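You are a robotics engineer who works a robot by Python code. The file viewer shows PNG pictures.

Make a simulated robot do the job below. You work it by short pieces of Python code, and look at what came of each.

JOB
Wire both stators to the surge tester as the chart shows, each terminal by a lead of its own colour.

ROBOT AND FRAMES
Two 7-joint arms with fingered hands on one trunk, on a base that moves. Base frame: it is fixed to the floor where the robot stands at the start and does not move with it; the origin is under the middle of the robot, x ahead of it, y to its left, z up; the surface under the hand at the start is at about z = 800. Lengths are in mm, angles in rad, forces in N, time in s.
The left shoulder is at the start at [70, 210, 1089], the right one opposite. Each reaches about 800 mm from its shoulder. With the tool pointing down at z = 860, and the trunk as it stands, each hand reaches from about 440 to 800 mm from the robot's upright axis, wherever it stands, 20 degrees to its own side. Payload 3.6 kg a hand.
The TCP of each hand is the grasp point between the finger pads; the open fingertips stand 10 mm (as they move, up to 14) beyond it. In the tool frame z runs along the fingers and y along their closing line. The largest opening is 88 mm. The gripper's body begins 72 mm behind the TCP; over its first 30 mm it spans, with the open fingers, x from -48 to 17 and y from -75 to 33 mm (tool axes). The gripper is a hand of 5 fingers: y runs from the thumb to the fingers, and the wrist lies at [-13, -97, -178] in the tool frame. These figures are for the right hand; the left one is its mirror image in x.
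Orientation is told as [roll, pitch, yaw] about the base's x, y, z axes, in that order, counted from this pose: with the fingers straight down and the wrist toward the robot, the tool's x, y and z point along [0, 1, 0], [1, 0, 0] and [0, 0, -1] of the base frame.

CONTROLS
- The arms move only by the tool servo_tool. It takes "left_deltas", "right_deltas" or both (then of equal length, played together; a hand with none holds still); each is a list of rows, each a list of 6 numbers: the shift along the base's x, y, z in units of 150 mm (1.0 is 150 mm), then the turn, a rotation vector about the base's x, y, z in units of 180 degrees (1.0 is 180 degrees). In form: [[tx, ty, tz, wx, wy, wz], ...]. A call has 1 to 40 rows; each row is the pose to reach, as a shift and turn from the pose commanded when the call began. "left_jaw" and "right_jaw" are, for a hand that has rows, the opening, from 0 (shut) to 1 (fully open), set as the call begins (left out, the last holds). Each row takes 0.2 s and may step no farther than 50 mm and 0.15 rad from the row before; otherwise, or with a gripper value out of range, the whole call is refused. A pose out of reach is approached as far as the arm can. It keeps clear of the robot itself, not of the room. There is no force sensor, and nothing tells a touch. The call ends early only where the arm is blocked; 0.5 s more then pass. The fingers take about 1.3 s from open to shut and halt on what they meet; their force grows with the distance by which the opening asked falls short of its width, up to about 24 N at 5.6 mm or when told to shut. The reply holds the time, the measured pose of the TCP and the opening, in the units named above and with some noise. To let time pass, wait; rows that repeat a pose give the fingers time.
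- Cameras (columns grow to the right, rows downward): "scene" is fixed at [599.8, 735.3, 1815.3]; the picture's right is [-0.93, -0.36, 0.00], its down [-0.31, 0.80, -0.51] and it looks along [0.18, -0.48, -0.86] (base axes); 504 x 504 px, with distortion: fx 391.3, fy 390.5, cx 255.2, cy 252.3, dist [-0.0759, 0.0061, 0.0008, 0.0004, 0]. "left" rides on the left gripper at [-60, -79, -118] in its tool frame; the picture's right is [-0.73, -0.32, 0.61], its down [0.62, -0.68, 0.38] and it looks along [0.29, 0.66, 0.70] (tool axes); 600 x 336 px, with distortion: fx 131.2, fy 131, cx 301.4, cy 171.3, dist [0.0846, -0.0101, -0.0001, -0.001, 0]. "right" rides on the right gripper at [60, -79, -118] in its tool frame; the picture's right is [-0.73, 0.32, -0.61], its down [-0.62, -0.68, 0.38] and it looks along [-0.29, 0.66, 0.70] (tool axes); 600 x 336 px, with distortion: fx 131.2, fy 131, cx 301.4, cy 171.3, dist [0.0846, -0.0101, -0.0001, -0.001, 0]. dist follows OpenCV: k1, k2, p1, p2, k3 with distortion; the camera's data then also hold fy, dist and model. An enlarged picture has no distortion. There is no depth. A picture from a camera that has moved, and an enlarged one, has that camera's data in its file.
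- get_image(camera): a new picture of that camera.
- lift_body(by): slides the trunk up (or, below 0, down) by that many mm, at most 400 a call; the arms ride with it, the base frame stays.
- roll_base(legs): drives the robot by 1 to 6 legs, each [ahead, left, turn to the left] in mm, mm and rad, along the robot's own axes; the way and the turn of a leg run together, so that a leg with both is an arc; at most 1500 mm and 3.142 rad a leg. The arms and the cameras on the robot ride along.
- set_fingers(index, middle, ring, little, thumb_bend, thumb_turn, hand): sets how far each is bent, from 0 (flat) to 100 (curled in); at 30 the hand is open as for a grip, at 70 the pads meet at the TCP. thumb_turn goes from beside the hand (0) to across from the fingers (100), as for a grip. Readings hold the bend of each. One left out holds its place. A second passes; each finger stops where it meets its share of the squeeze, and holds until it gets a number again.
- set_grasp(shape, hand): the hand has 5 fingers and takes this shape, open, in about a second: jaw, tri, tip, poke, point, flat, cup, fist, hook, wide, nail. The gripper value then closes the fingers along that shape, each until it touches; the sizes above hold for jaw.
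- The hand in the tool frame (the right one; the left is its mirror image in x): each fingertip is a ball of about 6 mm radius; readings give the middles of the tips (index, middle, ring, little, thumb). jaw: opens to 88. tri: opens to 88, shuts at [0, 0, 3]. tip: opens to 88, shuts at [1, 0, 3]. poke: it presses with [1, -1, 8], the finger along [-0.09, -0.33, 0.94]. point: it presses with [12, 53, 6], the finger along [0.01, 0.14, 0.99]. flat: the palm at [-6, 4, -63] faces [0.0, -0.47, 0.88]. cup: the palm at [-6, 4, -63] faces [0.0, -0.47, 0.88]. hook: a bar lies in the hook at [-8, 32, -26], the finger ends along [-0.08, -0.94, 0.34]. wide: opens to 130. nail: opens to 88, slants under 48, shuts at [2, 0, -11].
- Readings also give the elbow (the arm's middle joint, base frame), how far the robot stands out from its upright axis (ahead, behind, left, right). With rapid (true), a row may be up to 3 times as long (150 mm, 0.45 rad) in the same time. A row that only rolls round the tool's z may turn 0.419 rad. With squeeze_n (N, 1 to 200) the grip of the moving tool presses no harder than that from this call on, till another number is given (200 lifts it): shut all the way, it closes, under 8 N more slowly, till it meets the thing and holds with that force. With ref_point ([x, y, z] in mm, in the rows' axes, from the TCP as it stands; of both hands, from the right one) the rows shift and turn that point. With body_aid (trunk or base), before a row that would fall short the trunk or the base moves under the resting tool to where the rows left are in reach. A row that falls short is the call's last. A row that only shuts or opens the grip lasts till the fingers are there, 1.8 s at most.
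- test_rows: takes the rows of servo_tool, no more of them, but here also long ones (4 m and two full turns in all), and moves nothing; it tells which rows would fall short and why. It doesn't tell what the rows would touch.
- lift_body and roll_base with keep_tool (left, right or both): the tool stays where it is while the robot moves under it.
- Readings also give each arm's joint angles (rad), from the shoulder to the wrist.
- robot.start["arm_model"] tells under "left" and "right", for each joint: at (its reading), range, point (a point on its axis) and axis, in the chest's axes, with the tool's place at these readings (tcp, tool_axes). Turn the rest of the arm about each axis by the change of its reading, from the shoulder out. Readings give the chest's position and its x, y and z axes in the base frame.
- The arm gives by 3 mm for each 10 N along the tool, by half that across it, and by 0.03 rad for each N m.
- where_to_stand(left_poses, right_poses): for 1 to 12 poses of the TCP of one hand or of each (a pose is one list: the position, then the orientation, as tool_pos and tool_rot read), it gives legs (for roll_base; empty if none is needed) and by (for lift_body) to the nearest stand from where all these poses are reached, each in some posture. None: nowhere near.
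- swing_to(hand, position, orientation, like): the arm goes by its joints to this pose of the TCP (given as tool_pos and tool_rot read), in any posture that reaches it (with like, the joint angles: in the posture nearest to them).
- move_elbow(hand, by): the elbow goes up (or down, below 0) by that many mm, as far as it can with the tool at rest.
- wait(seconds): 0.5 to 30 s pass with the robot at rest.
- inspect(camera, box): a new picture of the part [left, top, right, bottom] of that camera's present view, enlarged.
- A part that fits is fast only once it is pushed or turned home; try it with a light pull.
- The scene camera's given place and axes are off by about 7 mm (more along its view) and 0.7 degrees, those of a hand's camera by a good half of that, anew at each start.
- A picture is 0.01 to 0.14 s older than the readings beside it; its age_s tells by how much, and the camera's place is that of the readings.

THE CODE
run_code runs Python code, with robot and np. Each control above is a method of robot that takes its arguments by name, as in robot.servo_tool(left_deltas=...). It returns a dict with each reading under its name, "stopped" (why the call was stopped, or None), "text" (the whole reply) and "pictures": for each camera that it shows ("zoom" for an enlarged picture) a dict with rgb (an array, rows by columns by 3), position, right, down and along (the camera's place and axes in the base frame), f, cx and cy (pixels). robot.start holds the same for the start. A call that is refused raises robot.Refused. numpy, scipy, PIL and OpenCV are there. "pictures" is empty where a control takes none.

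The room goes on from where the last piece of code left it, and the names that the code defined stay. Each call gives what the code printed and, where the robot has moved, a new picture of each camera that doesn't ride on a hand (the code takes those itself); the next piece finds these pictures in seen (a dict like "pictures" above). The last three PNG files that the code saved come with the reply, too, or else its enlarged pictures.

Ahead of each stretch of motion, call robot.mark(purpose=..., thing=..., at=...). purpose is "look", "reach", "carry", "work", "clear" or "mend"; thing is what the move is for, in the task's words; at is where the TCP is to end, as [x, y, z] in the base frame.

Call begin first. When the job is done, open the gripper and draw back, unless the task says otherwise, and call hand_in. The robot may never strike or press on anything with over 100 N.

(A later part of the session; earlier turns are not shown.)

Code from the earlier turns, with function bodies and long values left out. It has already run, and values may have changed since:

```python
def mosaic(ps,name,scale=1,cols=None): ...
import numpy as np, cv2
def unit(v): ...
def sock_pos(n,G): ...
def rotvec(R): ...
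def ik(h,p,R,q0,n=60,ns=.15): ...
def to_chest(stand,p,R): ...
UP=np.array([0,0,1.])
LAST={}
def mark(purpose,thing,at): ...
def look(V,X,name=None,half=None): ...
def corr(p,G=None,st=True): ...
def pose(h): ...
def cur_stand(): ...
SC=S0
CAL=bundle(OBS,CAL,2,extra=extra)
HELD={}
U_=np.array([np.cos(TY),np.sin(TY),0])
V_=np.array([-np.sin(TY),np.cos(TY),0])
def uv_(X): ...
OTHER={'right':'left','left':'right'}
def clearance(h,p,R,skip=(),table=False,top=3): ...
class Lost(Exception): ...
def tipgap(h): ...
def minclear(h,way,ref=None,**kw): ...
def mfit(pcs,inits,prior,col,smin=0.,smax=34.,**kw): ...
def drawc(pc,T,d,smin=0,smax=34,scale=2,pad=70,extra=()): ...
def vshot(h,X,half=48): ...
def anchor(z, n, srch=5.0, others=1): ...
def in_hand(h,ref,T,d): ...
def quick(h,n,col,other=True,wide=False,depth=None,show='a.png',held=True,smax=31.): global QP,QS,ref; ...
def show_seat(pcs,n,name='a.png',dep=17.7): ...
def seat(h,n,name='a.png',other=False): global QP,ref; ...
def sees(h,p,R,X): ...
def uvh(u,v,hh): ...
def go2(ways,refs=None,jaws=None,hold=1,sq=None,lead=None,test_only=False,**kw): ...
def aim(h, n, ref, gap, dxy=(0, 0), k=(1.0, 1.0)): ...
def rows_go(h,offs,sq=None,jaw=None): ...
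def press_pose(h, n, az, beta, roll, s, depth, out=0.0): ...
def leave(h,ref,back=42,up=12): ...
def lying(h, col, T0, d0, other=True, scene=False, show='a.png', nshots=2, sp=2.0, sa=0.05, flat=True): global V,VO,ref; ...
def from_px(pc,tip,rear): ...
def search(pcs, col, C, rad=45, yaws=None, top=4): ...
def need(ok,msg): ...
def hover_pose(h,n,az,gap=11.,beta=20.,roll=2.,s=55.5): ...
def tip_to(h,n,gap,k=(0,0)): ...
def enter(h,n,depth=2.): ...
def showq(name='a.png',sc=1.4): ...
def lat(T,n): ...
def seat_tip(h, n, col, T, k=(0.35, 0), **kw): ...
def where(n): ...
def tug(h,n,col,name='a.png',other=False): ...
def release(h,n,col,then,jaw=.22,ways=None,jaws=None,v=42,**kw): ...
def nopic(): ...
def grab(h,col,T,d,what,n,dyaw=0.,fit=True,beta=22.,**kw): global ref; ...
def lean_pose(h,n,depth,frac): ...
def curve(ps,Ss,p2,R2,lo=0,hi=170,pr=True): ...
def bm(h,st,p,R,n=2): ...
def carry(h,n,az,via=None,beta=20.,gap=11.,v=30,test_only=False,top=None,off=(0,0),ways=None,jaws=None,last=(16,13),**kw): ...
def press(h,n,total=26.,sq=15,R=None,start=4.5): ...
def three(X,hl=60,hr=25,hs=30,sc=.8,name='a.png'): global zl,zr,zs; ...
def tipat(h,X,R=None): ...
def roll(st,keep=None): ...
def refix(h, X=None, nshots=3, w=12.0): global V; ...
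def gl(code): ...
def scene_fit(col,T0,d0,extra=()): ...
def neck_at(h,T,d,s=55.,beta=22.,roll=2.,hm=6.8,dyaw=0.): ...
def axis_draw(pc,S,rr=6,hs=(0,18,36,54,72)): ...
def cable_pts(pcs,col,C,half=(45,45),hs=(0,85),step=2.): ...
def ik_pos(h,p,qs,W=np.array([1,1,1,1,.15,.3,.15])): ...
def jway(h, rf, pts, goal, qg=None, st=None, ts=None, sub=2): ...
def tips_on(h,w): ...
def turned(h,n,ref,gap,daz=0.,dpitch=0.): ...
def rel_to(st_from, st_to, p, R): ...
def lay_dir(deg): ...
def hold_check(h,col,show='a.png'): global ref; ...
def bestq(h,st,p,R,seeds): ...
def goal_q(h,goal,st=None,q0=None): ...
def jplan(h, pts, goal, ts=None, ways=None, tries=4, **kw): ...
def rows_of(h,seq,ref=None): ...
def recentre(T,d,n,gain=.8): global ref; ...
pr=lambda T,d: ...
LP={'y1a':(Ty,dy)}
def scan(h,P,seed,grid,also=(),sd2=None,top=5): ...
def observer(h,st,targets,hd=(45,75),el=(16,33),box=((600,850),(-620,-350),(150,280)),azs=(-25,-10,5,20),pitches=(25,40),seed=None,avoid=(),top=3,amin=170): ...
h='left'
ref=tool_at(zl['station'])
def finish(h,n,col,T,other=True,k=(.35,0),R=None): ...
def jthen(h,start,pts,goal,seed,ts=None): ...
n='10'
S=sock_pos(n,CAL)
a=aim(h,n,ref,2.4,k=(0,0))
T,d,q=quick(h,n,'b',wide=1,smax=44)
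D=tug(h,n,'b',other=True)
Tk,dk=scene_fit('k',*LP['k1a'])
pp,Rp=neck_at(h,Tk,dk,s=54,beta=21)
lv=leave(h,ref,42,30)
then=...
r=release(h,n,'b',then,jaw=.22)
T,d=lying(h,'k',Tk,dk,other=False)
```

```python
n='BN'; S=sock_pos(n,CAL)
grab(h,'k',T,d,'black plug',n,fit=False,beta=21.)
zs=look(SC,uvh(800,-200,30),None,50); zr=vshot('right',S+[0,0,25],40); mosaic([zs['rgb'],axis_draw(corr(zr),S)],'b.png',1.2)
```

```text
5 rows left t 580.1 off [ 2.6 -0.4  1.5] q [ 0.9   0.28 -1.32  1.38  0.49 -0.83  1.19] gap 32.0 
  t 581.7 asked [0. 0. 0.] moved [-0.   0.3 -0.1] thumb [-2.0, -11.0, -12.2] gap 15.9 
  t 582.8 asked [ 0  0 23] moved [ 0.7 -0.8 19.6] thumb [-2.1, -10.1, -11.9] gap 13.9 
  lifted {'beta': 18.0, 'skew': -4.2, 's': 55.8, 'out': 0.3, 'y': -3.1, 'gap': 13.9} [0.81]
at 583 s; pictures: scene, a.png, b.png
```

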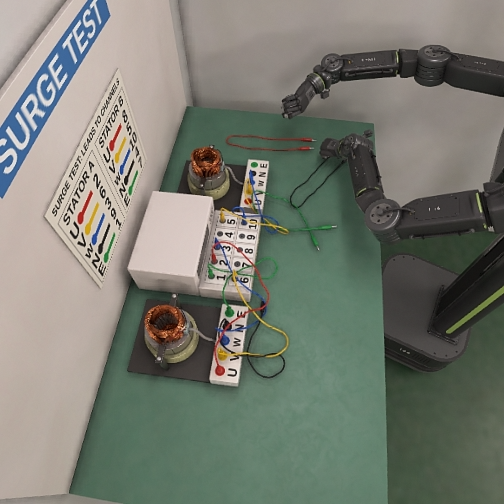

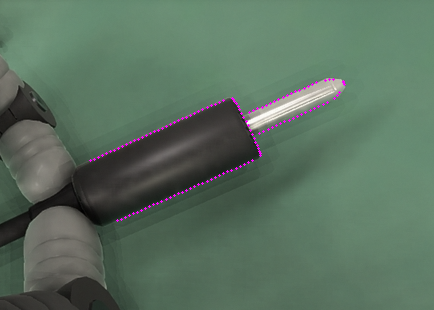

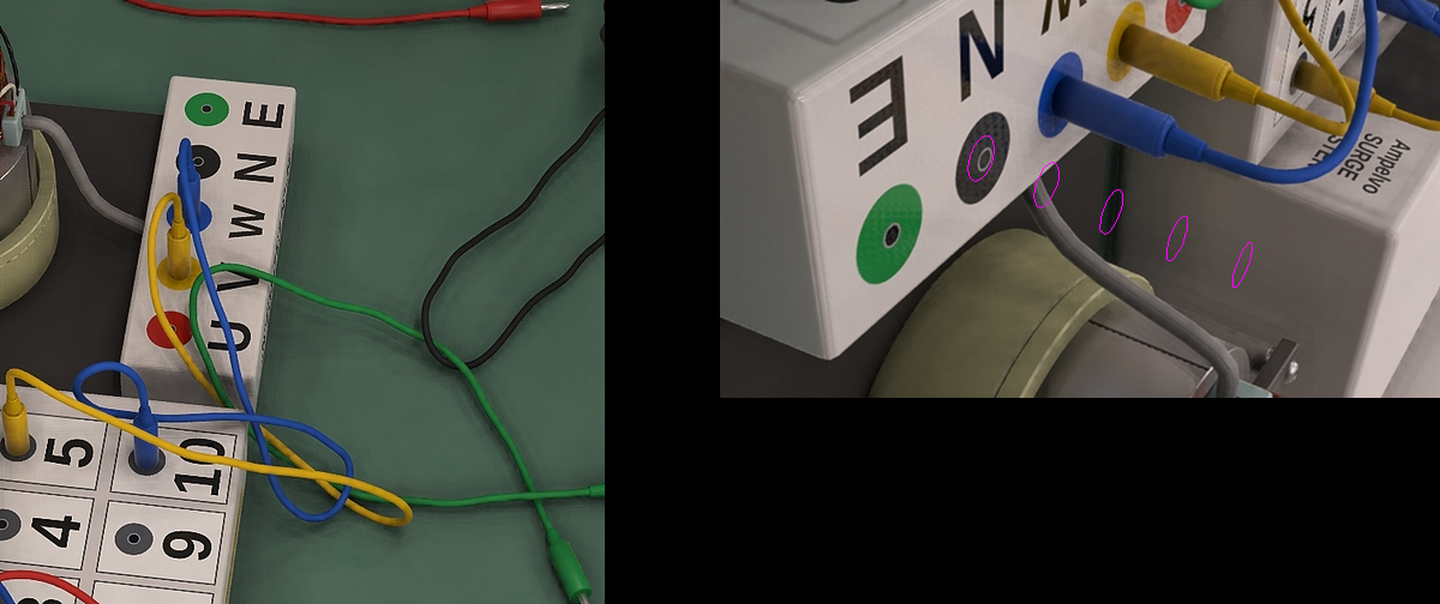

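```python
ph,Rh=hover_pose(h,n,11,13,19); ph=ph-3*V_+2*U_
w=jplan(h,[uvh(625,-395,100),uvh(740,-310,140),ph-16*U_-6*V_+[0,0,20]],(ph,Rh),ts=[.15,.68,.97]); print(tips_on(h,w))
r=go2({h:w},{h:ref},v=28,w=.11,v0=7,acc=8,v1=3); need(r is not None,'reach')
print(tipgap(h))
try:
    hold_check(h,'k',None); T,d,q=quick(h,n,'k',wide=1,smax=44)
except Lost as e: print(e)
three(S+[0,0,25],65,34,65)
```

```text
plan 20 rows, goal [ 1.05  0.41 -1.29  1.03 -0.27 -0.45  0.16] margin 0.55 0.83 clear (21.3, 'tip_', 'BW', 35)
[[574.0, -449.0, 68.0], [582.0, -430.0, 103.0], [639.0, -381.0, 99.0], [708.0, -328.0, 98.0], [778.0, -309.0, 86.0], [848.0, -287.0, 79.0], [856.0, -282.0, 69.0], [864.0, -277.0, 59.0]]
23 rows left t 587.7 off [ 0.3 -0.3 -0.1] q [ 1.21  0.43 -1.6   1.04 -0.28 -0.5   0.46] gap 11.7 
11.700000000000001
  hold {'beta': 8.7, 'skew': -7.6, 's': 56.5, 'out': 1.4, 'y': -3.5, 'gap': 11.7} [0.8]
  t 587.7 beta 11.1 skew -6.1 s 56.5 out 1.7 y -3.3 gap 11.7 | tip-socket u,v,z [-5.96  1.24 13.47] top leans [ 9.  -2.8] q [0.75 0.16] sd [0.34 0.07 0.11] [[('BN', 0.04)], [('BN', 0.03), ('BE', 0.05)]] 1.5+0.9s
at 588 s; pictures: scene, a.png
```

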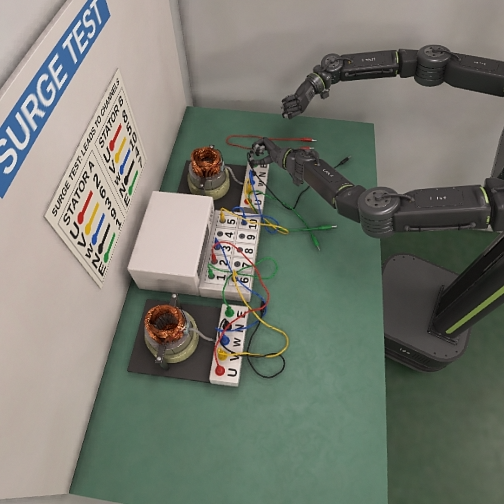

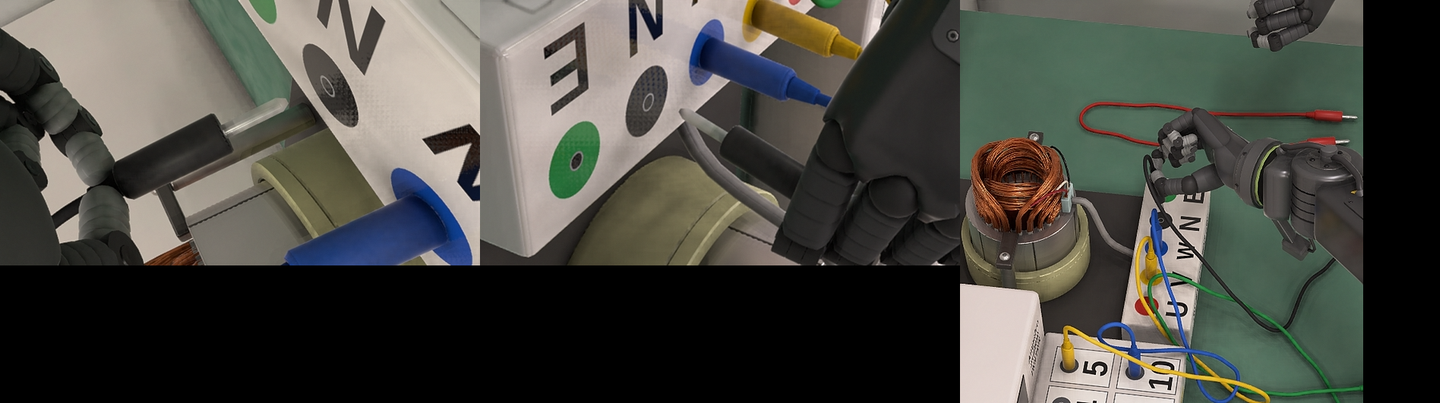

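```python
src='''
def refit(h,n,col,T,d,smax=44,steps=(-3,-1.5,0,1.5,3,4.5,6),dbs=(0,.05,-.05)):
    global QS
    pcs=QP; S=sock_pos(n,CAL); c=pcs[0]['position']; p,R=ref; smin=max(0,S[2]-T[2]); I=[]
    for t in steps:
        for db in dbs:
            A=T+unit(T-c)*t; B=T-45*d; B=B+unit(B-c)*(t+45*db); I.append((A,unit(A-B)))
    T0,d0=T,d; T,d,q,sd=mfit(pcs,I,lambda T,d:np.r_[(T-T0)/8,(d-d0)/.12],col,smin,smax,ws=(1.6,.9,.6)); Tt,dt,info=in_hand(h,ref,T,d)
    if min(q)>.2: HELD[h]=(Tt,dt)
    QS=(T,d,smin,smax,S); print('  refit',*['%s %s'%kv for kv in info.items()],'| tip-socket',np.array([(T-S)@U_,(T-S)@V_,(T-S)[2]]).round(2),'leans',np.degrees([-d@U_,-d@V_]).round(1),'q',np.round(q,2)); return T,d,q
_quick0=quick
def quick(h,n,col,*a,**kw):
    T,d,q=_quick0(h,n,col,*a,**kw)
    if len(q)>1 and q[1]<.35 and q[0]>.4 and kw.get('depth') is None: T,d,q=refit(h,n,col,T,d)
    return T,d,q
'''
open('lib20.py','a').write(src); exec(src)
T,d,q=refit(h,n,'k',T,d); showq()
```

```text
refit beta 10.2 skew -7.0 s 56.1 out 6.1 y -0.6 gap 11.7 | tip-socket [-2.24 -0.08 13.1 ] leans [10.  -3.4] q [0.69 0.72]
at 588 s; pictures: a.png
```

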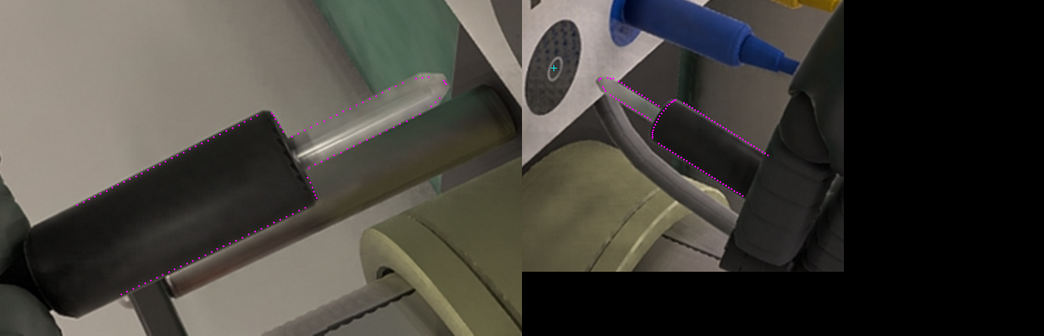

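```python
D=finish(h,n,'k',T,k=(0,0))
```

```text
3 rows left t 588.7 off [ 0.3 -1.2  0.3] q [ 1.19  0.41 -1.58  1.   -0.33 -0.47  0.49] gap 11.7 
  t 588.7 beta 10.6 skew -5.9 s 56.1 out 5.6 y -1.0 gap 11.7 | tip-socket u,v,z [1.03 0.62 1.67] top leans [ 9.3 -2.5] q [0.7  0.72] sd [0.29 0.07 0.09] [[('BN', 0.02)], [('BN', 0.01), ('BE', 0.03)]] 1.7+0.9s
3 rows left t 589.5 off [ 1.6 -2.3 -1.8] q [ 1.18  0.4  -1.57  0.97 -0.35 -0.46  0.5 ] gap 11.7 
  t 589.5 beta 9.6 skew -6.8 s 55.8 out 6.6 y -0.5 gap 11.7 | tip-socket u,v,z [-0.51  0.19 -2.8 ] top leans [10.5 -3.2] q [0.76 0.6 ] sd [0.31 0.08 0.12] [[('BN', 0.02)], [('BN', 0.01), ('BE', 0.04)]] 2.0+0.8s
9 rows left t 591.6 off [-0.6 -1.8  7.6] q [ 1.12  0.4  -1.54  0.97 -0.43 -0.47  0.54] gap 13.3 
  short 7.7 thumb [-1.3, -9.3, -11.1]
  depth [[(17.35, 4.89), (16.5, 1.63), (16.75, 0.83)], [(17.5, 0.63), (14.35, 0.43), (13.4, 0.32)]] [[], [('BN', 0.04), ('BE', 0.11)]] pinch-socket u,v,z [-6.  -1.9 39.2] gap 13.3
at 592 s; pictures: scene, a.png
```

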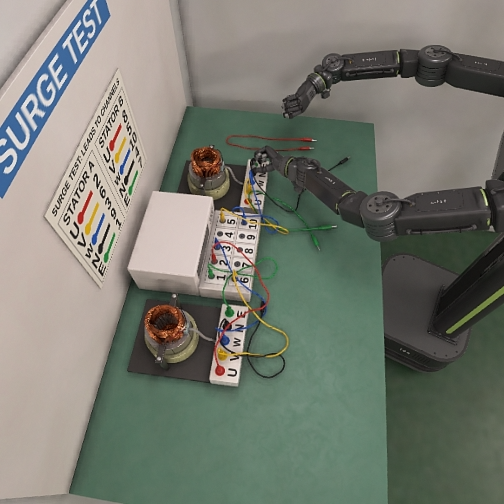

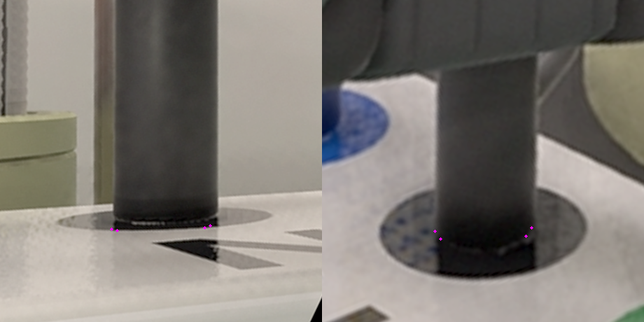

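```python
D=tug(h,n,'k',other=True); need(max(x[0] for x in D[:2])>16,'depth')
c=search([corr(look(SC,LP['k1b'][0]-30*LP['k1b'][1],None,45))],'k',LP['k1b'][0]-30*LP['k1b'][1],45,None,1)
Tk,dk=scene_fit('k',*c[0]); pp,Rp=neck_at(h,Tk,dk,s=54,beta=21)
lv=leave(h,ref,42,25)
then=jthen(h,lv[-1],[uvh(730,-310,160),pp+[0,0,65]],(pp+[0,0,11],Rp),np.array([1.2,.4,-1.8,1.6,.8,-.8,1.2]),ts=[.3,.95])
print(minclear(h,lv+then,ref,skip=(n,)))
r=release(h,n,'k',then,jaw=.2); need(r is not None,'reach')
mark('reach','other plug of the black lead for stator B',pp)
T,d=lying(h,'k',Tk,dk,other=False); print(in_hand(h,ref,T,d)[2])
```

```text
t 592.7 asked [ 0.   0.  10.7] moved [3.  0.2 2.5] thumb [-2.2, -8.9, -11.2] gap 14.2 
  depth [[(17.7, 4.93), (16.6, 1.91), (16.85, 1.31)], [(17.6, 0.59), (17.45, 0.58), (14.9, 0.41)]] [[], [('BN', 0.04), ('BE', 0.05)]] pinch-socket u,v,z [-5.3 -2.7 41.2] gap 14.2
  cand 0.97 [ 538. -442.] -128
   k [ 536.9 -437.9    6. ] -133.2 [0.8]
  goal [ 1.05  0.41 -1.55  1.52  0.73 -0.66  1.08] 0.0 0.75
((17.3, 'tip_', 'BW', 0), 38)
  t 593.5 asked [ 0.   0.  -1.5] moved [-1.3 -1.7  0.2] thumb [-2.4, -16.1, -10.6] gap 30.9 
20 rows left t 597.8 off [-2.  -3.1  0.9] q [ 1.01  0.41 -1.49  1.52  0.72 -0.7   1.04] gap 29.8 
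  NO FIX for L506
  NO FIX for L506
  plug [ 536.8 -436.8    7.4] yaw -134.0 slope 0.8 moved [-0.3  1.1  1.4] q [0.79] fix [] [0. 0. 0.]
{'beta': 20.4, 'skew': -0.8, 's': 50.2, 'out': 13.1, 'y': -0.2, 'gap': 29.8}
at 598 s; pictures: scene, a.png
```

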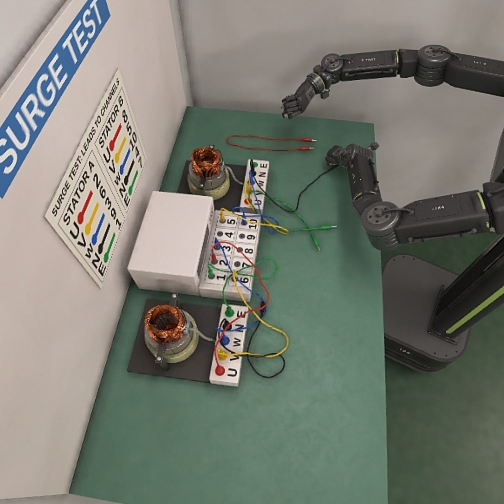

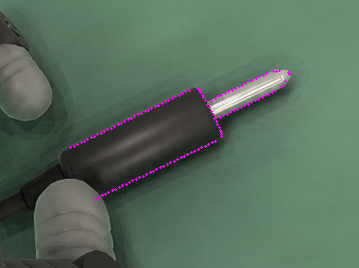

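```python
n='4'; S=sock_pos(n,CAL)
grab(h,'k',T,d,'black plug',n,fit=False,beta=21.)
zs=look(SC,uvh(860,-60,70),None,45); zr=vshot('right',S+[0,0,35],26); ps,pr_=corr(zs),corr(zr)
mosaic([axis_draw(ps,S),axis_draw(pr_,S)],'a.png',1.2)
for az in (-5,0,5,10): print(az,[clearance(h,*press_pose(h,n,az,be,2,55.5,18,3.),top=3) for be in (21,)])
for col in 'ry':
    g=cable_pts([ps,pr_],col,S,step=1.5,half=(60,25),hs=(5,90)); r_=np.hypot(g[:,0],g[:,1]); print(col,len(g),g[np.argsort(r_)[:2]].tolist(),r_.min().round(1))
```

```text
4 rows left t 598.8 off [0.  0.6 1.4] q [ 1.    0.41 -1.49  1.5   0.72 -0.66  1.01] gap 29.8 
  t 600.2 asked [0. 0. 0.] moved [-1.6 -1.  -0.1] thumb [-3.0, -11.3, -11.8] gap 17.8 
  t 601.3 asked [ 0  0 23] moved [ 0.9  0.5 21.4] thumb [-1.9, -10.2, -12.8] gap 15.3 
  lifted {'beta': 16.6, 'skew': -2.9, 's': 54.6, 'out': -0.5, 'y': -2.5, 'gap': 15.3} [0.83]
-5 [[(1.8, 'cam', 'panel'), (8.8, 'tip_', '3'), (9.1, 'tip_', '3')]]
0 [[(7.0, 'cam', 'panel'), (9.6, 'tip_', '3'), (10.0, 'tip_', '3')]]
5 [[(8.6, 'ipip', '5'), (10.1, 'mpip', '5'), (10.7, 'tip_', '3')]]
10 [[(5.9, 'ipip', '5'), (8.2, 'mpip', '5'), (8.6, 'ipip', '5')]]
Traceback (most recent call last):
  File "code330", line 8, in <module>
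    g=cable_pts([ps,pr_],col,S,step=1.5,half=(60,25),hs=(5,90)); r_=np.hypot(g[:,0],g[:,1]); print(col,len(g),g[np.argsort(r_)[:2]].tolist(),r_.min().round(1))
                                                                                                                                             ~~~~~~^^
ValueError: zero-size array to reduction operation minimum which has no identity
at 601 s; pictures: scene, a.png
```

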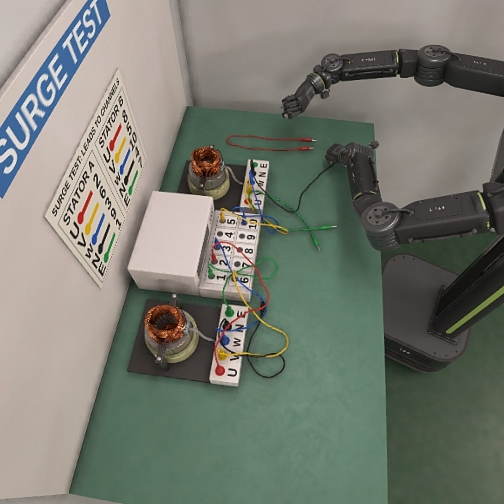

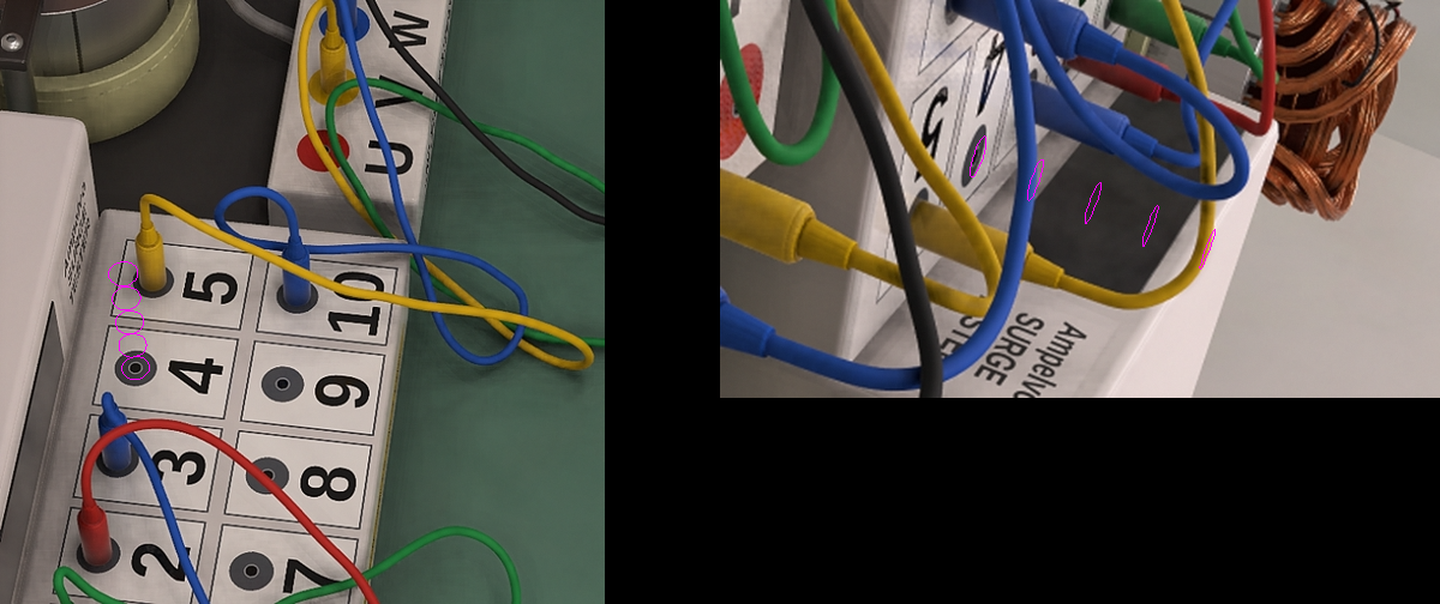

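```python
ph,Rh=hover_pose(h,n,5,14,20); ph=ph+2*U_
pr1=uvh(800,-335,275); Rr1=hover_pose('right','BV',3,10,32)[1]; print(sees('right',pr1,Rr1,S),sees('right',pr1,Rr1,sock_pos('9',CAL)))
w=jplan(h,[uvh(600,-345,115),uvh(720,-150,185),uvh(860,-32,180),ph-10*U_+[0,0,22]],(ph,Rh),ts=[.15,.62,.93,.99]); print(tips_on(h,w))
r=go2({h:w,'right':[(pr1,Rr1)]},{h:ref},v=28,w=.11,v0=7,acc=8,v1=3,lead={'right':12}); need(r is not None,'reach')
print(tipgap(h))
try:
    hold_check(h,'k',None); T,d,q=quick(h,n,'k',wide=1,smax=44)
except Lost as e: print(e)
three(S+[0,0,25],65,26,85)
```

```text
d523 hd57 el25 d495 hd64 el27
  plan 25 rows, goal [ 1.06  0.83 -1.26  0.83 -0.16  0.26  0.13] margin 0.54 0.79 clear (20.1, 'itip', 'tback', 52)
[[541.0, -401.0, 79.0], [551.0, -370.0, 120.0], [612.0, -269.0, 133.0], [683.0, -165.0, 146.0], [764.0, -99.0, 134.0], [844.0, -32.0, 127.0], [880.0, -27.0, 112.0], [917.0, -22.0, 98.0], [921.0, -22.0, 87.0], [926.0, -21.0, 76.0]]
27 rows left t 607.6 off [ 2.9 -0.7 -1.4] q [ 1.08  0.83 -1.28  0.83 -0.13  0.26  0.11] gap 13.9 
27 rows right t 607.6 off [-1.2  3.4 -1.1] q [ 1.66  0.12 -1.81  0.83 -0.43  0.52  0.91] gap 31.0 
13.899999999999999
  hold {'beta': 6.4, 'skew': -6.6, 's': 54.9, 'out': 0.5, 'y': -3.3, 'gap': 13.9} [0.62]
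  t 607.6 beta 5.2 skew -7.5 s 55.1 out -0.3 y -3.7 gap 13.9 | tip-socket u,v,z [-8.27 11.05 16.21] top leans [15.  -4.5] q [0.63 0.29] sd [0.31 0.1  0.12] [[('4', 0.05)], [('4', 0.05), ('BU', 0.1)]] 1.6+0.9s
  refit beta 7.3 skew -6.0 s 54.4 out 4.4 y -0.9 gap 13.9 | tip-socket [-1.48  7.3  15.  ] leans [13.  -3.1] q [0.56 0.43]
at 608 s; pictures: scene, a.png
```

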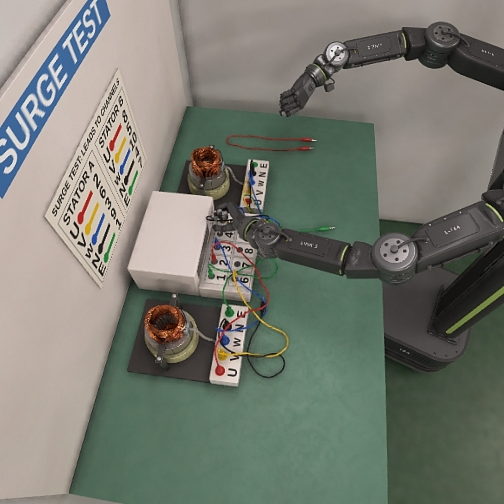

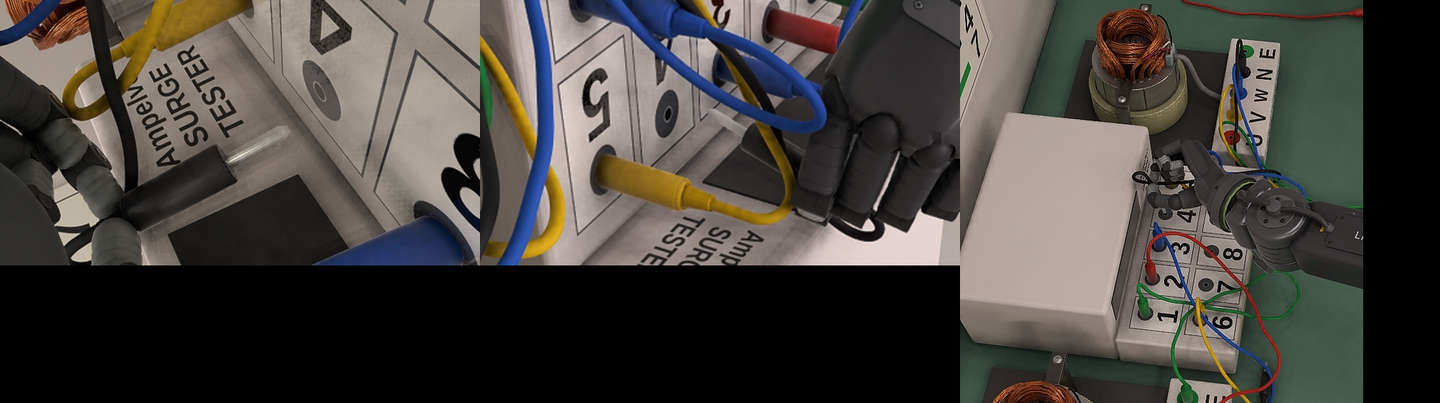

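```python
T,d,q=seat_tip(h,n,'k',T,k=(0,0)); three(S+[0,0,18],50,18,24)
```

```text
4 rows left t 608.9 off [-0.6 -0.7  2.5] q [ 1.05  0.79 -1.24  0.79 -0.12  0.27  0.07] gap 12.6 
  t 608.9 beta 12.4 skew -3.5 s 55.2 out 0.3 y -3.8 gap 12.6 | tip-socket u,v,z [-0.07  1.93  4.31] top leans [ 8.  -0.8] q [0.68 0.3 ] sd [0.35 0.11 0.06] [[], [('4', 0.06), ('9', 0.22)]] 1.8+0.8s
  refit beta 12.2 skew -3.6 s 55.2 out 0.4 y -3.7 gap 12.6 | tip-socket [-0.16  1.98  4.31] leans [ 8.2 -0.9] q [0.68 0.33]
4 rows left t 609.9 off [ 0.4 -3.1  0.8] q [ 1.04  0.78 -1.22  0.77 -0.12  0.28  0.06] gap 12.8 
  t 609.9 beta 17.5 skew -3.1 s 54.4 out -1.0 y -4.5 gap 12.8 | tip-socket u,v,z [ 4.38 -0.76 -0.35] top leans [ 2.8 -0.8] q [0.58 0.32] sd [0.34 0.12 0.08] [[], [('4', 0.1), ('9', 0.26)]] 1.6+0.7s
  refit beta 13.4 skew -5.5 s 54.9 out 2.3 y -2.5 gap 12.8 | tip-socket [ 3.64 -0.37 -0.65] leans [ 7.  -2.9] q [0.62 0.33]
at 610 s; pictures: scene, a.png
```

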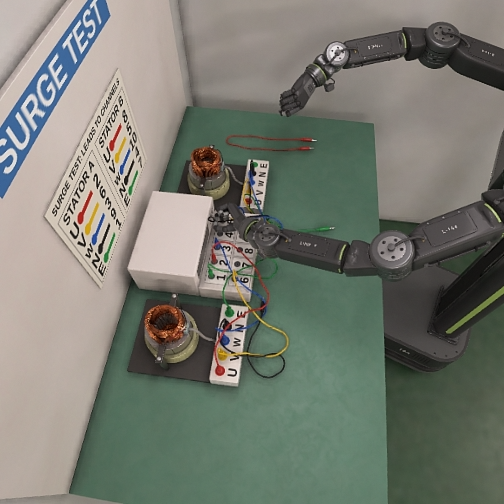

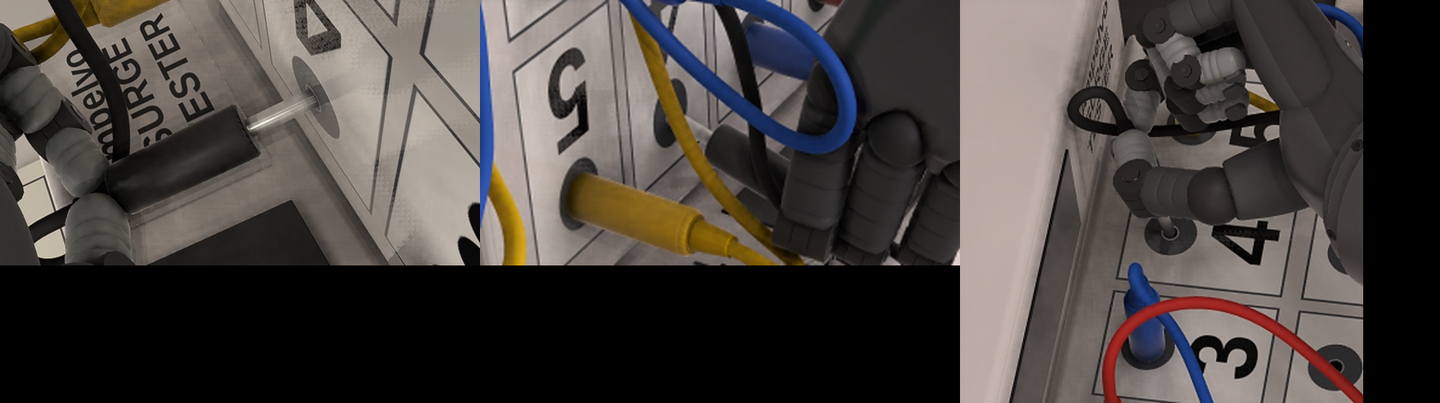

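```python
zl=vshot('left',S+[0,0,3],16); zs=look(SC,S+[0,0,3],None,7); zr=vshot('right',S+[0,0,3],8)
g_=lambda I:(255*(I/255.)**.7).astype(np.uint8)
mosaic([g_(zl['rgb']),g_(zs['rgb']),g_(zr['rgb'])],'a.png')
```

```text
at 610 s; pictures: a.png
```

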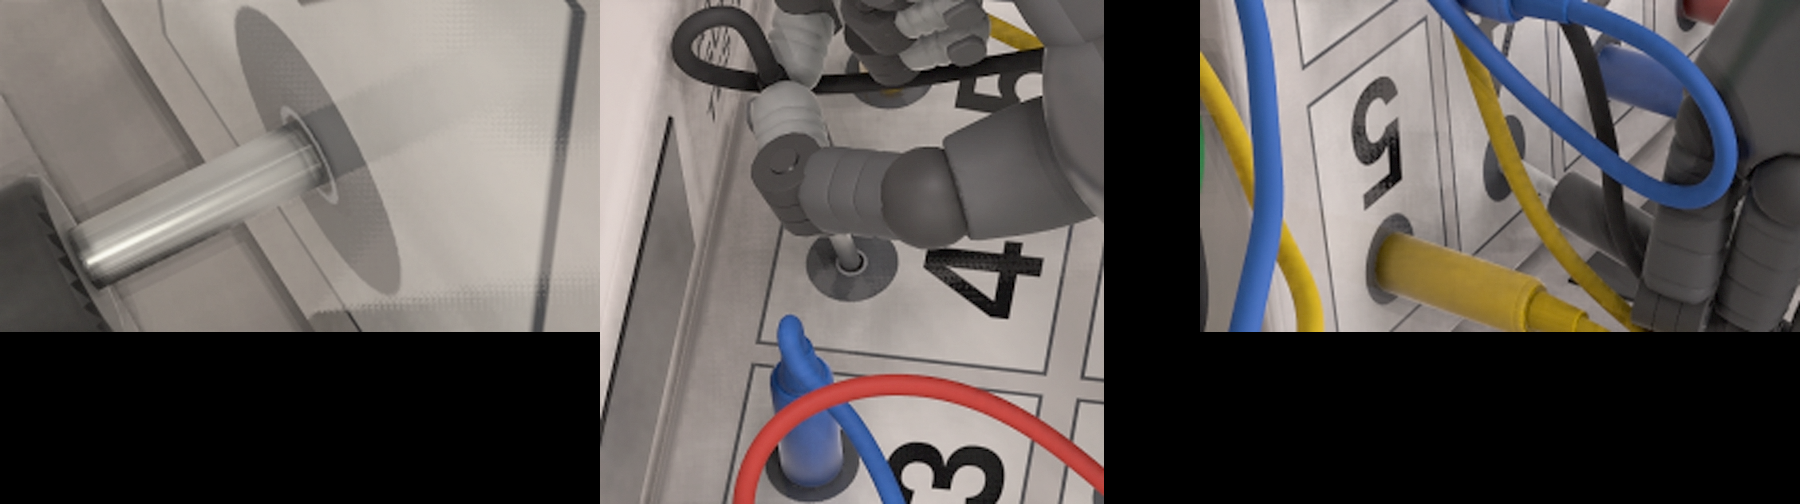

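```python
e=T-2.4*d-S; e[2]=T[2]-(S[2]-2.4); ref=(ref[0]-e,ref[1]); print(e.round(2))
press(h,n,25.5,sq=13,start=4.5); D=seat(h,n,other=True); mosaic(show_seat(QP,n,None),'a.png',.7)
```

```text
[3.94 0.46 1.75]
8 rows left t 611.9 off [ 2.6 -5.2 20.3] q [ 1.01  0.75 -1.17  0.73 -0.12  0.3   0.01] gap 12.0 
  short 19.0 thumb [0.0, -6.8, -10.8]
  depth [[(16.25, 0.99), (13.3, 0.45), (13.2, 0.44)], [(14.55, 0.47), (16.05, 0.33), (15.95, 0.32)]] [[], [('4', 0.06), ('9', 0.21)]] pinch-socket u,v,z [-0.4 -6.4 50.3] gap 12.0
at 612 s; pictures: scene, a.png
```

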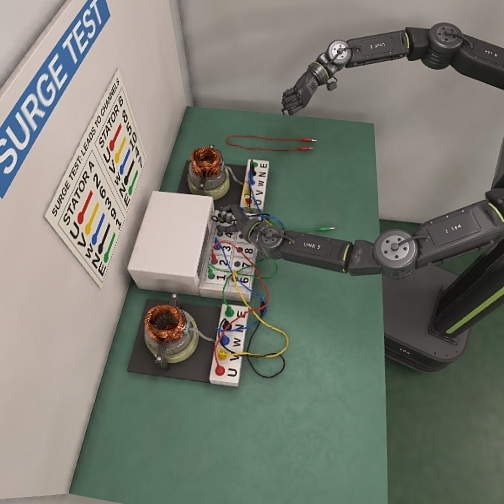

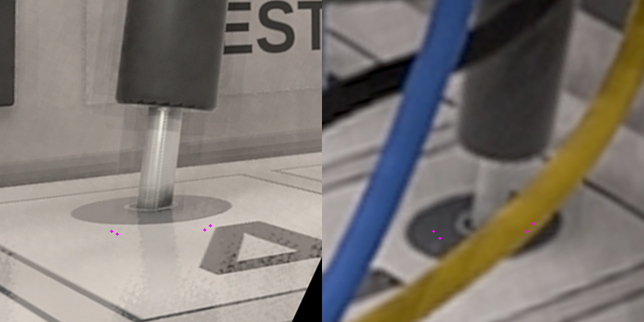

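```python
pL=pose(h); print(LAST['left_fingertips'],LAST['stopped'],LAST['chest position'])
zl0=vshot('left',S+[0,0,30],90); zs0=look(SC,S-70*U_+[0,0,40],None,60); zr0=vshot('right',S-70*U_+[0,0,30],50)
mark('mend','black plug in channel 4, pressure taken off',ref[0])
rows_go(h,[[0,0,10],[0,0,17],[0,0,19]])
print(np.degrees(rotvec(pose(h)[1]@pL[1].T)).round(1))
mosaic([zl0['rgb'],zs0['rgb'],zr0['rgb']],'a.png')
```

```text
[[-2.8, 5.2, -10.9], [6.5, -2.5, -50.2], [21.5, -3.5, -54.8], [30.7, -3.7, -59.5], [0.0, -6.8, -10.8]] None [124.6, -143.2, 1180.1]
  t 612.8 asked [ 0  0 19] moved [0.6 1.3 1.6] thumb [0.0, -6.8, -10.8] gap 12.3 
[ 0.4  0.8 -0.1]
at 613 s; pictures: scene, a.png
```

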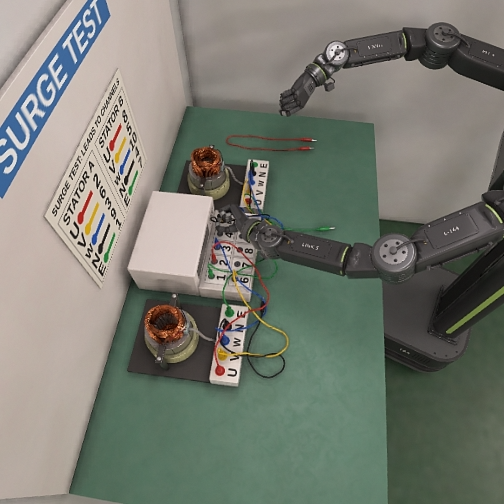

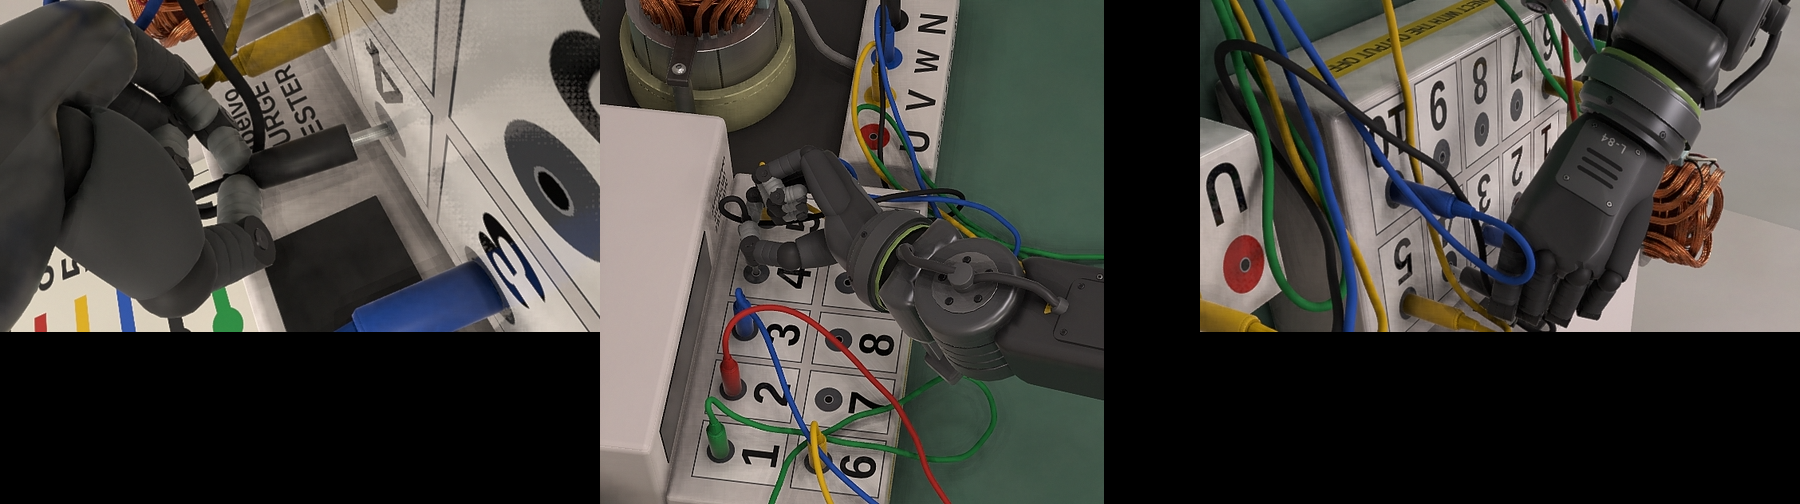

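```python
def lean_fit(h,n,col,dep0,scene=True,show='a.png',smax=40):
    S=sock_pos(n,CAL); zs_=[vshot(h,S+[0,0,20],44),vshot(OTHER[h],S+[0,0,20],24)]; A=[anchor(z,n) for z in zs_]; pcs=[a[0] for a in A]
    if scene: pcs.append(corr(look(SC,S+[0,0,20],None,14)))
    out=[]
    for pc in pcs:
        ry=unit(S-pc['position']); a=unit(np.cross(ry,UP))
        pr=lambda T,d:np.r_[(T-S-[0,0,-dep0])/4,((T-S)@ry+dep0*ry[2])/.7,d[:2]/.12]
        T,d,q,sd=mfit([pc],[(S+dep0*dd+o,dd) for l in(-.12,-.06,0,.06,.12) for o in(np.zeros(3),[0,0,2],[0,0,-2]) for dd in[unit(-UP+l*a)]],pr,col,dep0+1,smax)
        nrm=unit(np.cross(ry,d)); out.append((nrm,q[0],T,d,pc)); print('  view',np.degrees(np.arctan2(ry@V_,ry@U_)).round(),'q',round(q[0],2),'tip',(uv_(T)-uv_(S)).round(1),'lean across',np.degrees(np.arcsin(nrm[2])).round(1))
    N=np.array([o[0]*o[1] for o in out if o[1]>.25]); d=np.linalg.svd(N)[2][-1]; d*=-np.sign(d[2]); print('  top leans u,v',np.degrees([-d@U_,-d@V_]).round(1),[a[1] for a in A])
    if show: mosaic([drawc(o[4],o[2],o[3],dep0+1,smax,scale=1,pad=80) for o in out],show)
    return d,out,zs_
d,out,zs_=lean_fit(h,n,'k',4.)
```

```text
view -26.0 q 0.75 tip [-0.6  0.7 -5.6] lean across 3.4
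  view 57.0 q 0.64 tip [-0.6 -0.3 -5.3] lean across 8.3
  view -74.0 q 0.39 tip [-2.7 -2.  -3.2] lean across -12.6
  top leans u,v [ 8.3 -5.4] [[('4', 0.02)], [('4', 0.03)]]
at 613 s; pictures: a.png
```

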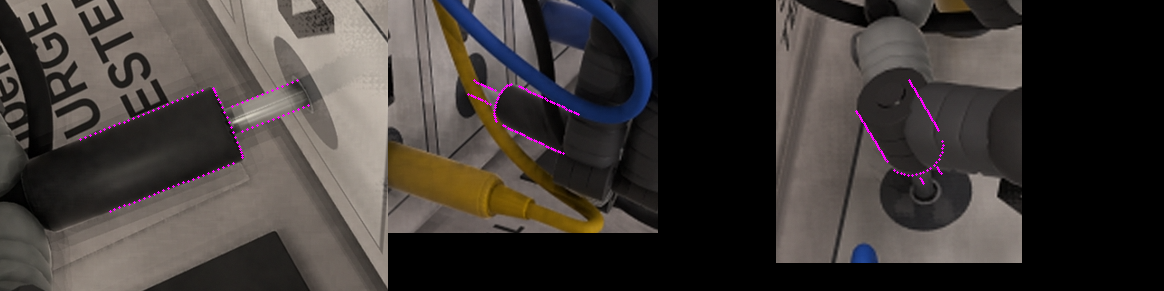

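```python
e=50*np.r_[d[:2],0]
rows_go(h,[e*.4+[0,0,.8],e*.8+[0,0,.8],e+[0,0,.5],e+[0,0,.5]],sq=12)
d,out,zs_=lean_fit(h,n,'k',5.,scene=False)
```

```text
t 613.7 asked [-8.1  2.9  0.5] moved [-4.3  3.6 -1.7] thumb [-0.8, -8.9, -10.9] gap 14.4 
  view -27.0 q 0.81 tip [-0.8  0.6 -8.2] lean across 2.6
  view 57.0 q 0.4 tip [ 0.   0.4 -4.4] lean across 1.7
  top leans u,v [ 0.  -2.9] [[('4', 0.01)], [('4', 0.02)]]
at 614 s; pictures: scene, a.png
```

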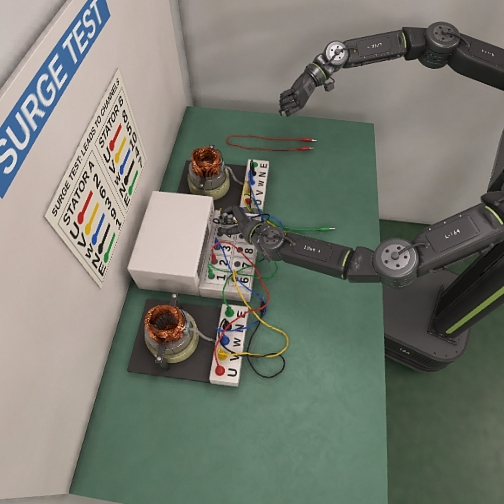

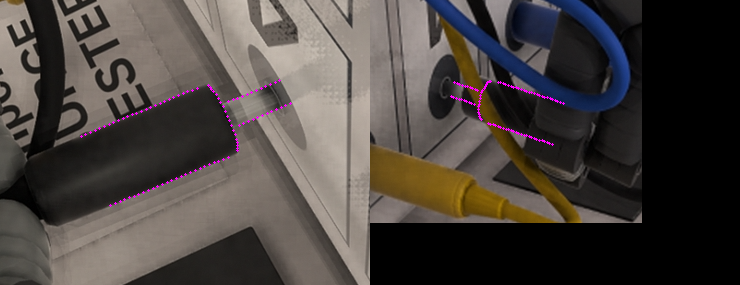

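```python
e=45*np.r_[d[:2],0]
m=rows_go(h,[e*.7+[0,0,-1.5],e+[0,0,-3.5],e+[0,0,-5],e+[0,0,-5]],sq=13); need(m[2]<-2.2,'stall')
m2=rows_go(h,[[0,0,-3],[0,0,-7],[0,0,-11],[0,0,-11]]); CM['short']=16+m[2]+m2[2]; print(CM['short'])
D=seat(h,n,other=True); mosaic(show_seat(QP,n,None),'a.png',.7)
```

```text
t 614.7 asked [-0.6  2.2 -5. ] moved [-2.2  2.1 -2.4] thumb [-0.8, -8.9, -10.9] gap 14.0 
  t 615.7 asked [  0   0 -11] moved [-0.4 -0.7 -7.2] thumb [-0.8, -8.9, -10.9] gap 14.0 
6.399999999999977
  depth [[(15.8, 2.94), (14.5, 0.82), (14.3, 0.72)], [(17.6, 1.2), (8.15, 0.35), (8.85, 0.32)]] [[], [('9', 0.1), ('BU', 0.09)]] pinch-socket u,v,z [-4.4  1.3 40.6] gap 14.0
at 616 s; pictures: scene, a.png
```

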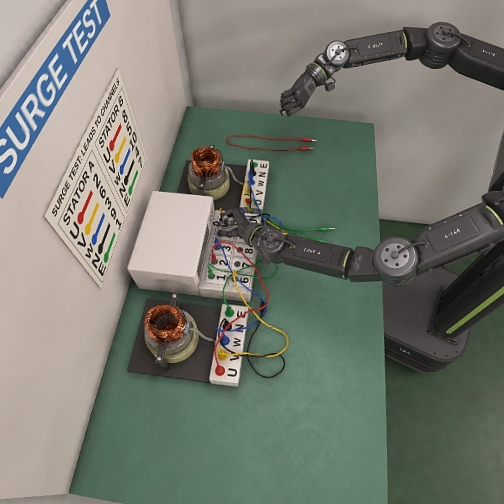

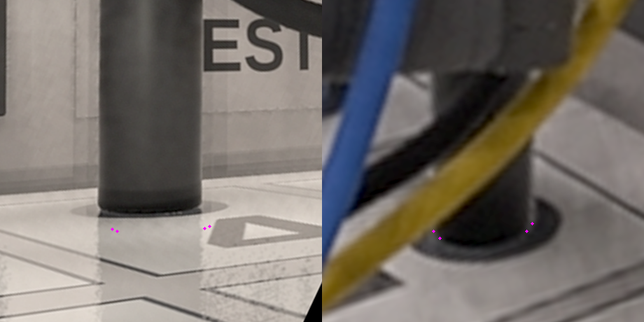

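```python
src='''
def press(h,n,total=25.,sq=13,R=None,start=4.5):
    # two stages: the hand must follow down to the spring before the force is raised
    p,R0=ref; R=R0 if R is None else R; Tt,dt=HELD[h]; s=(Tt-pcen(h))@dt; P=Tt-s*dt; a=sock_pos(n,CAL)+[0,0,s-start]-R@P; z0=pose(h)[0][2]; mid=max(12.,start+1); total=min(total,25.)
    go2({h:[(a,R),(a-[0,0,mid-start],R)]},{h:ref},sq=sq,v=4.,w=.06,v0=2.2,v1=3.,acc=1.2,blend=0,hold=0); sh=pose(h)[0][2]-(z0+a[2]-(mid-start)-p[2]); CM['short']=sh
    need(sh<4.2,'stalled %.1f short'%sh); k=total-mid
    m=rows_go(h,[[0,0,-k*.3],[0,0,-k*.65],[0,0,-k],[0,0,-k]]); CM['short']=sh+k+m[2]; print('  short',round(sh,1),round(CM['short'],1))
'''
open('lib20.py','a').write(src); exec(src)
D=tug(h,n,'k',other=True)
a=look(SC,uvh(680,-110,0),None,70); zr=vshot('right',uvh(720,-130,20),100); mosaic([cv2.resize(a['rgb'],None,fx=1.3,fy=1.3),zr['rgb']],'b.png')
```

```text
t 616.5 asked [0.  0.  9.4] moved [-0.1  0.4  0.4] thumb [-0.8, -8.9, -10.9] gap 14.0 
  depth [[(15.55, 2.87), (15.1, 2.66), (14.1, 0.82)], [(17.5, 1.14), (7.5, 0.34), (4.45, 0.28)]] [[], [('4', 0.15), ('9', 0.32)]] pinch-socket u,v,z [-5.1  1.3 41.3] gap 14.0
at 617 s; pictures: scene, a.png, b.png
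```

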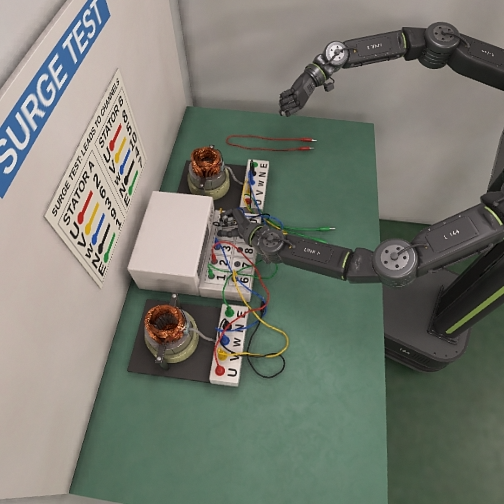

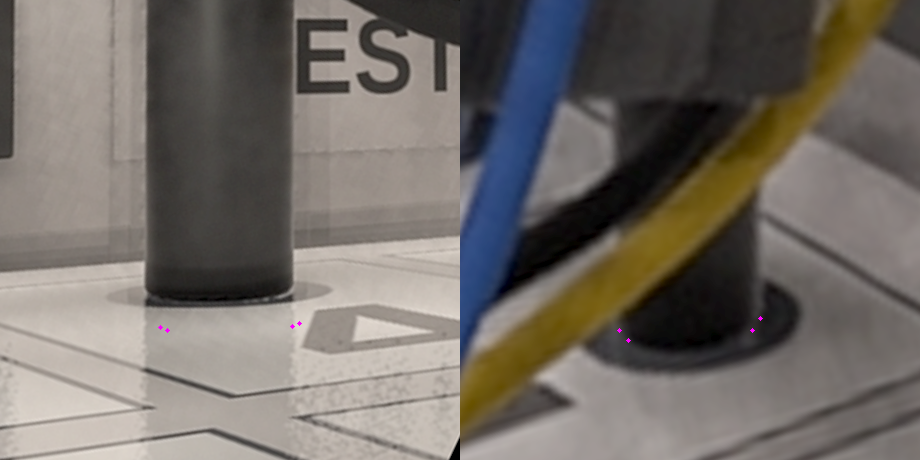

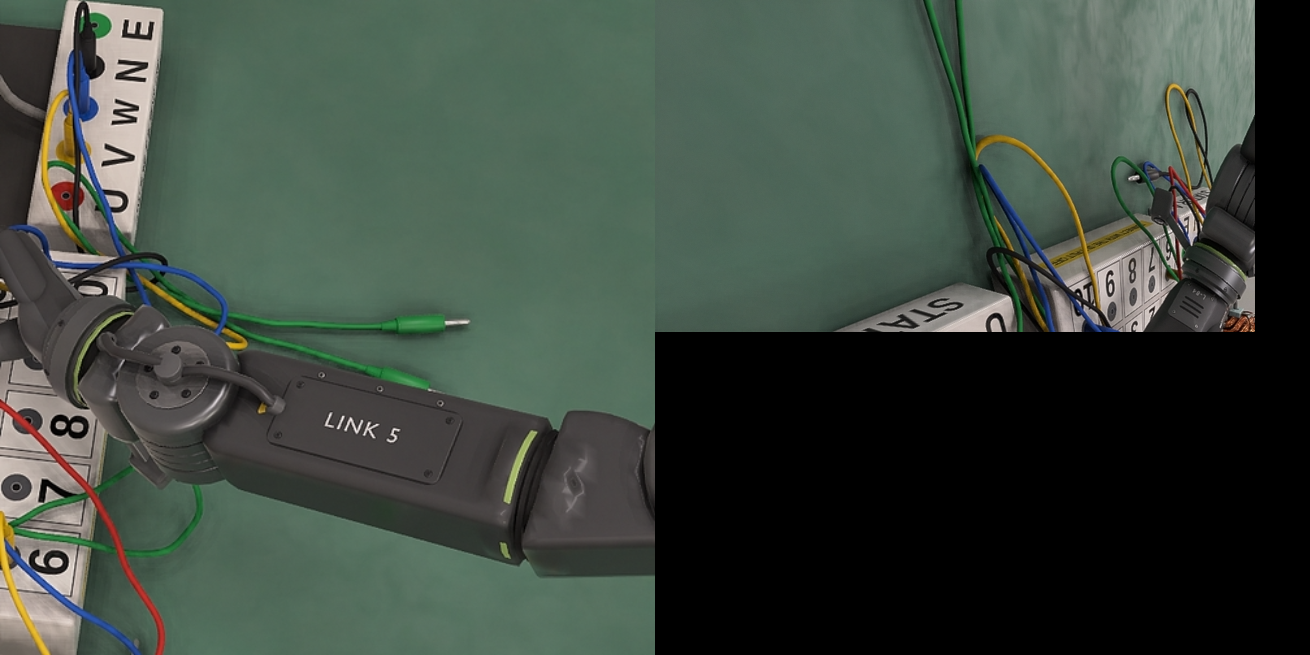

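```python
pa=corr(a); T0,d0=from_px(pa,np.array([470,322])/1.3,np.array([398,326])/1.3); Tg,dg=scene_fit('g',T0,d0)
pp,Rp=neck_at(h,Tg,dg,s=54,beta=20)
lv=leave(h,ref,40,25)
then=jthen(h,lv[-1],[uvh(800,-20,200)],(pp+[0,0,95],Rp),np.array([1.4,1.1,-1.8,1.8,2.1,-.8,-.7]),ts=[.22])
print(minclear(h,lv+then,ref,skip=(n,)), ik(h,*to_chest(cur_stand(),pp,Rp),np.array([1.4,1.1,-1.8,1.8,2.1,-.8,-.7]),80)[:3])
r=release(h,n,'k',then,jaw=.22); need(r is not None,'reach')
zl=vshot('left',uvh(630,-105,6),75); zs=look(SC,uvh(810,-140,40),None,42); zr=vshot('right',uvh(810,-140,40),50); mosaic([zl['rgb'],zs['rgb'],zr['rgb']],'a.png')
```

```text
g [ 585.3 -122.8    6. ] -168.4 [0.83]
  goal [ 1.18  1.08 -1.45  1.53  2.13 -0.99 -0.75] 0.0 0.42
((11.2, 'imcp', '10', 0), 39) (array([ 0.93980702,  0.95144151, -1.35648256,  1.32560052,  2.10848401, -0.93171146, -0.92947704]), np.float64(0.00013248720194937734), np.float64(0.4820085386420029))
  t 617.4 asked [ 0.   0.  -1.5] moved [ 0.2  1.3 -1.3] thumb [-2.1, -17.3, -10.4] gap 33.9 
20 rows left t 621.9 off [-2.1  1.   0.4] q [ 1.54  1.06 -1.95  1.57  2.37 -0.83 -0.86] gap 33.9
at 622 s; pictures: scene, a.png
```

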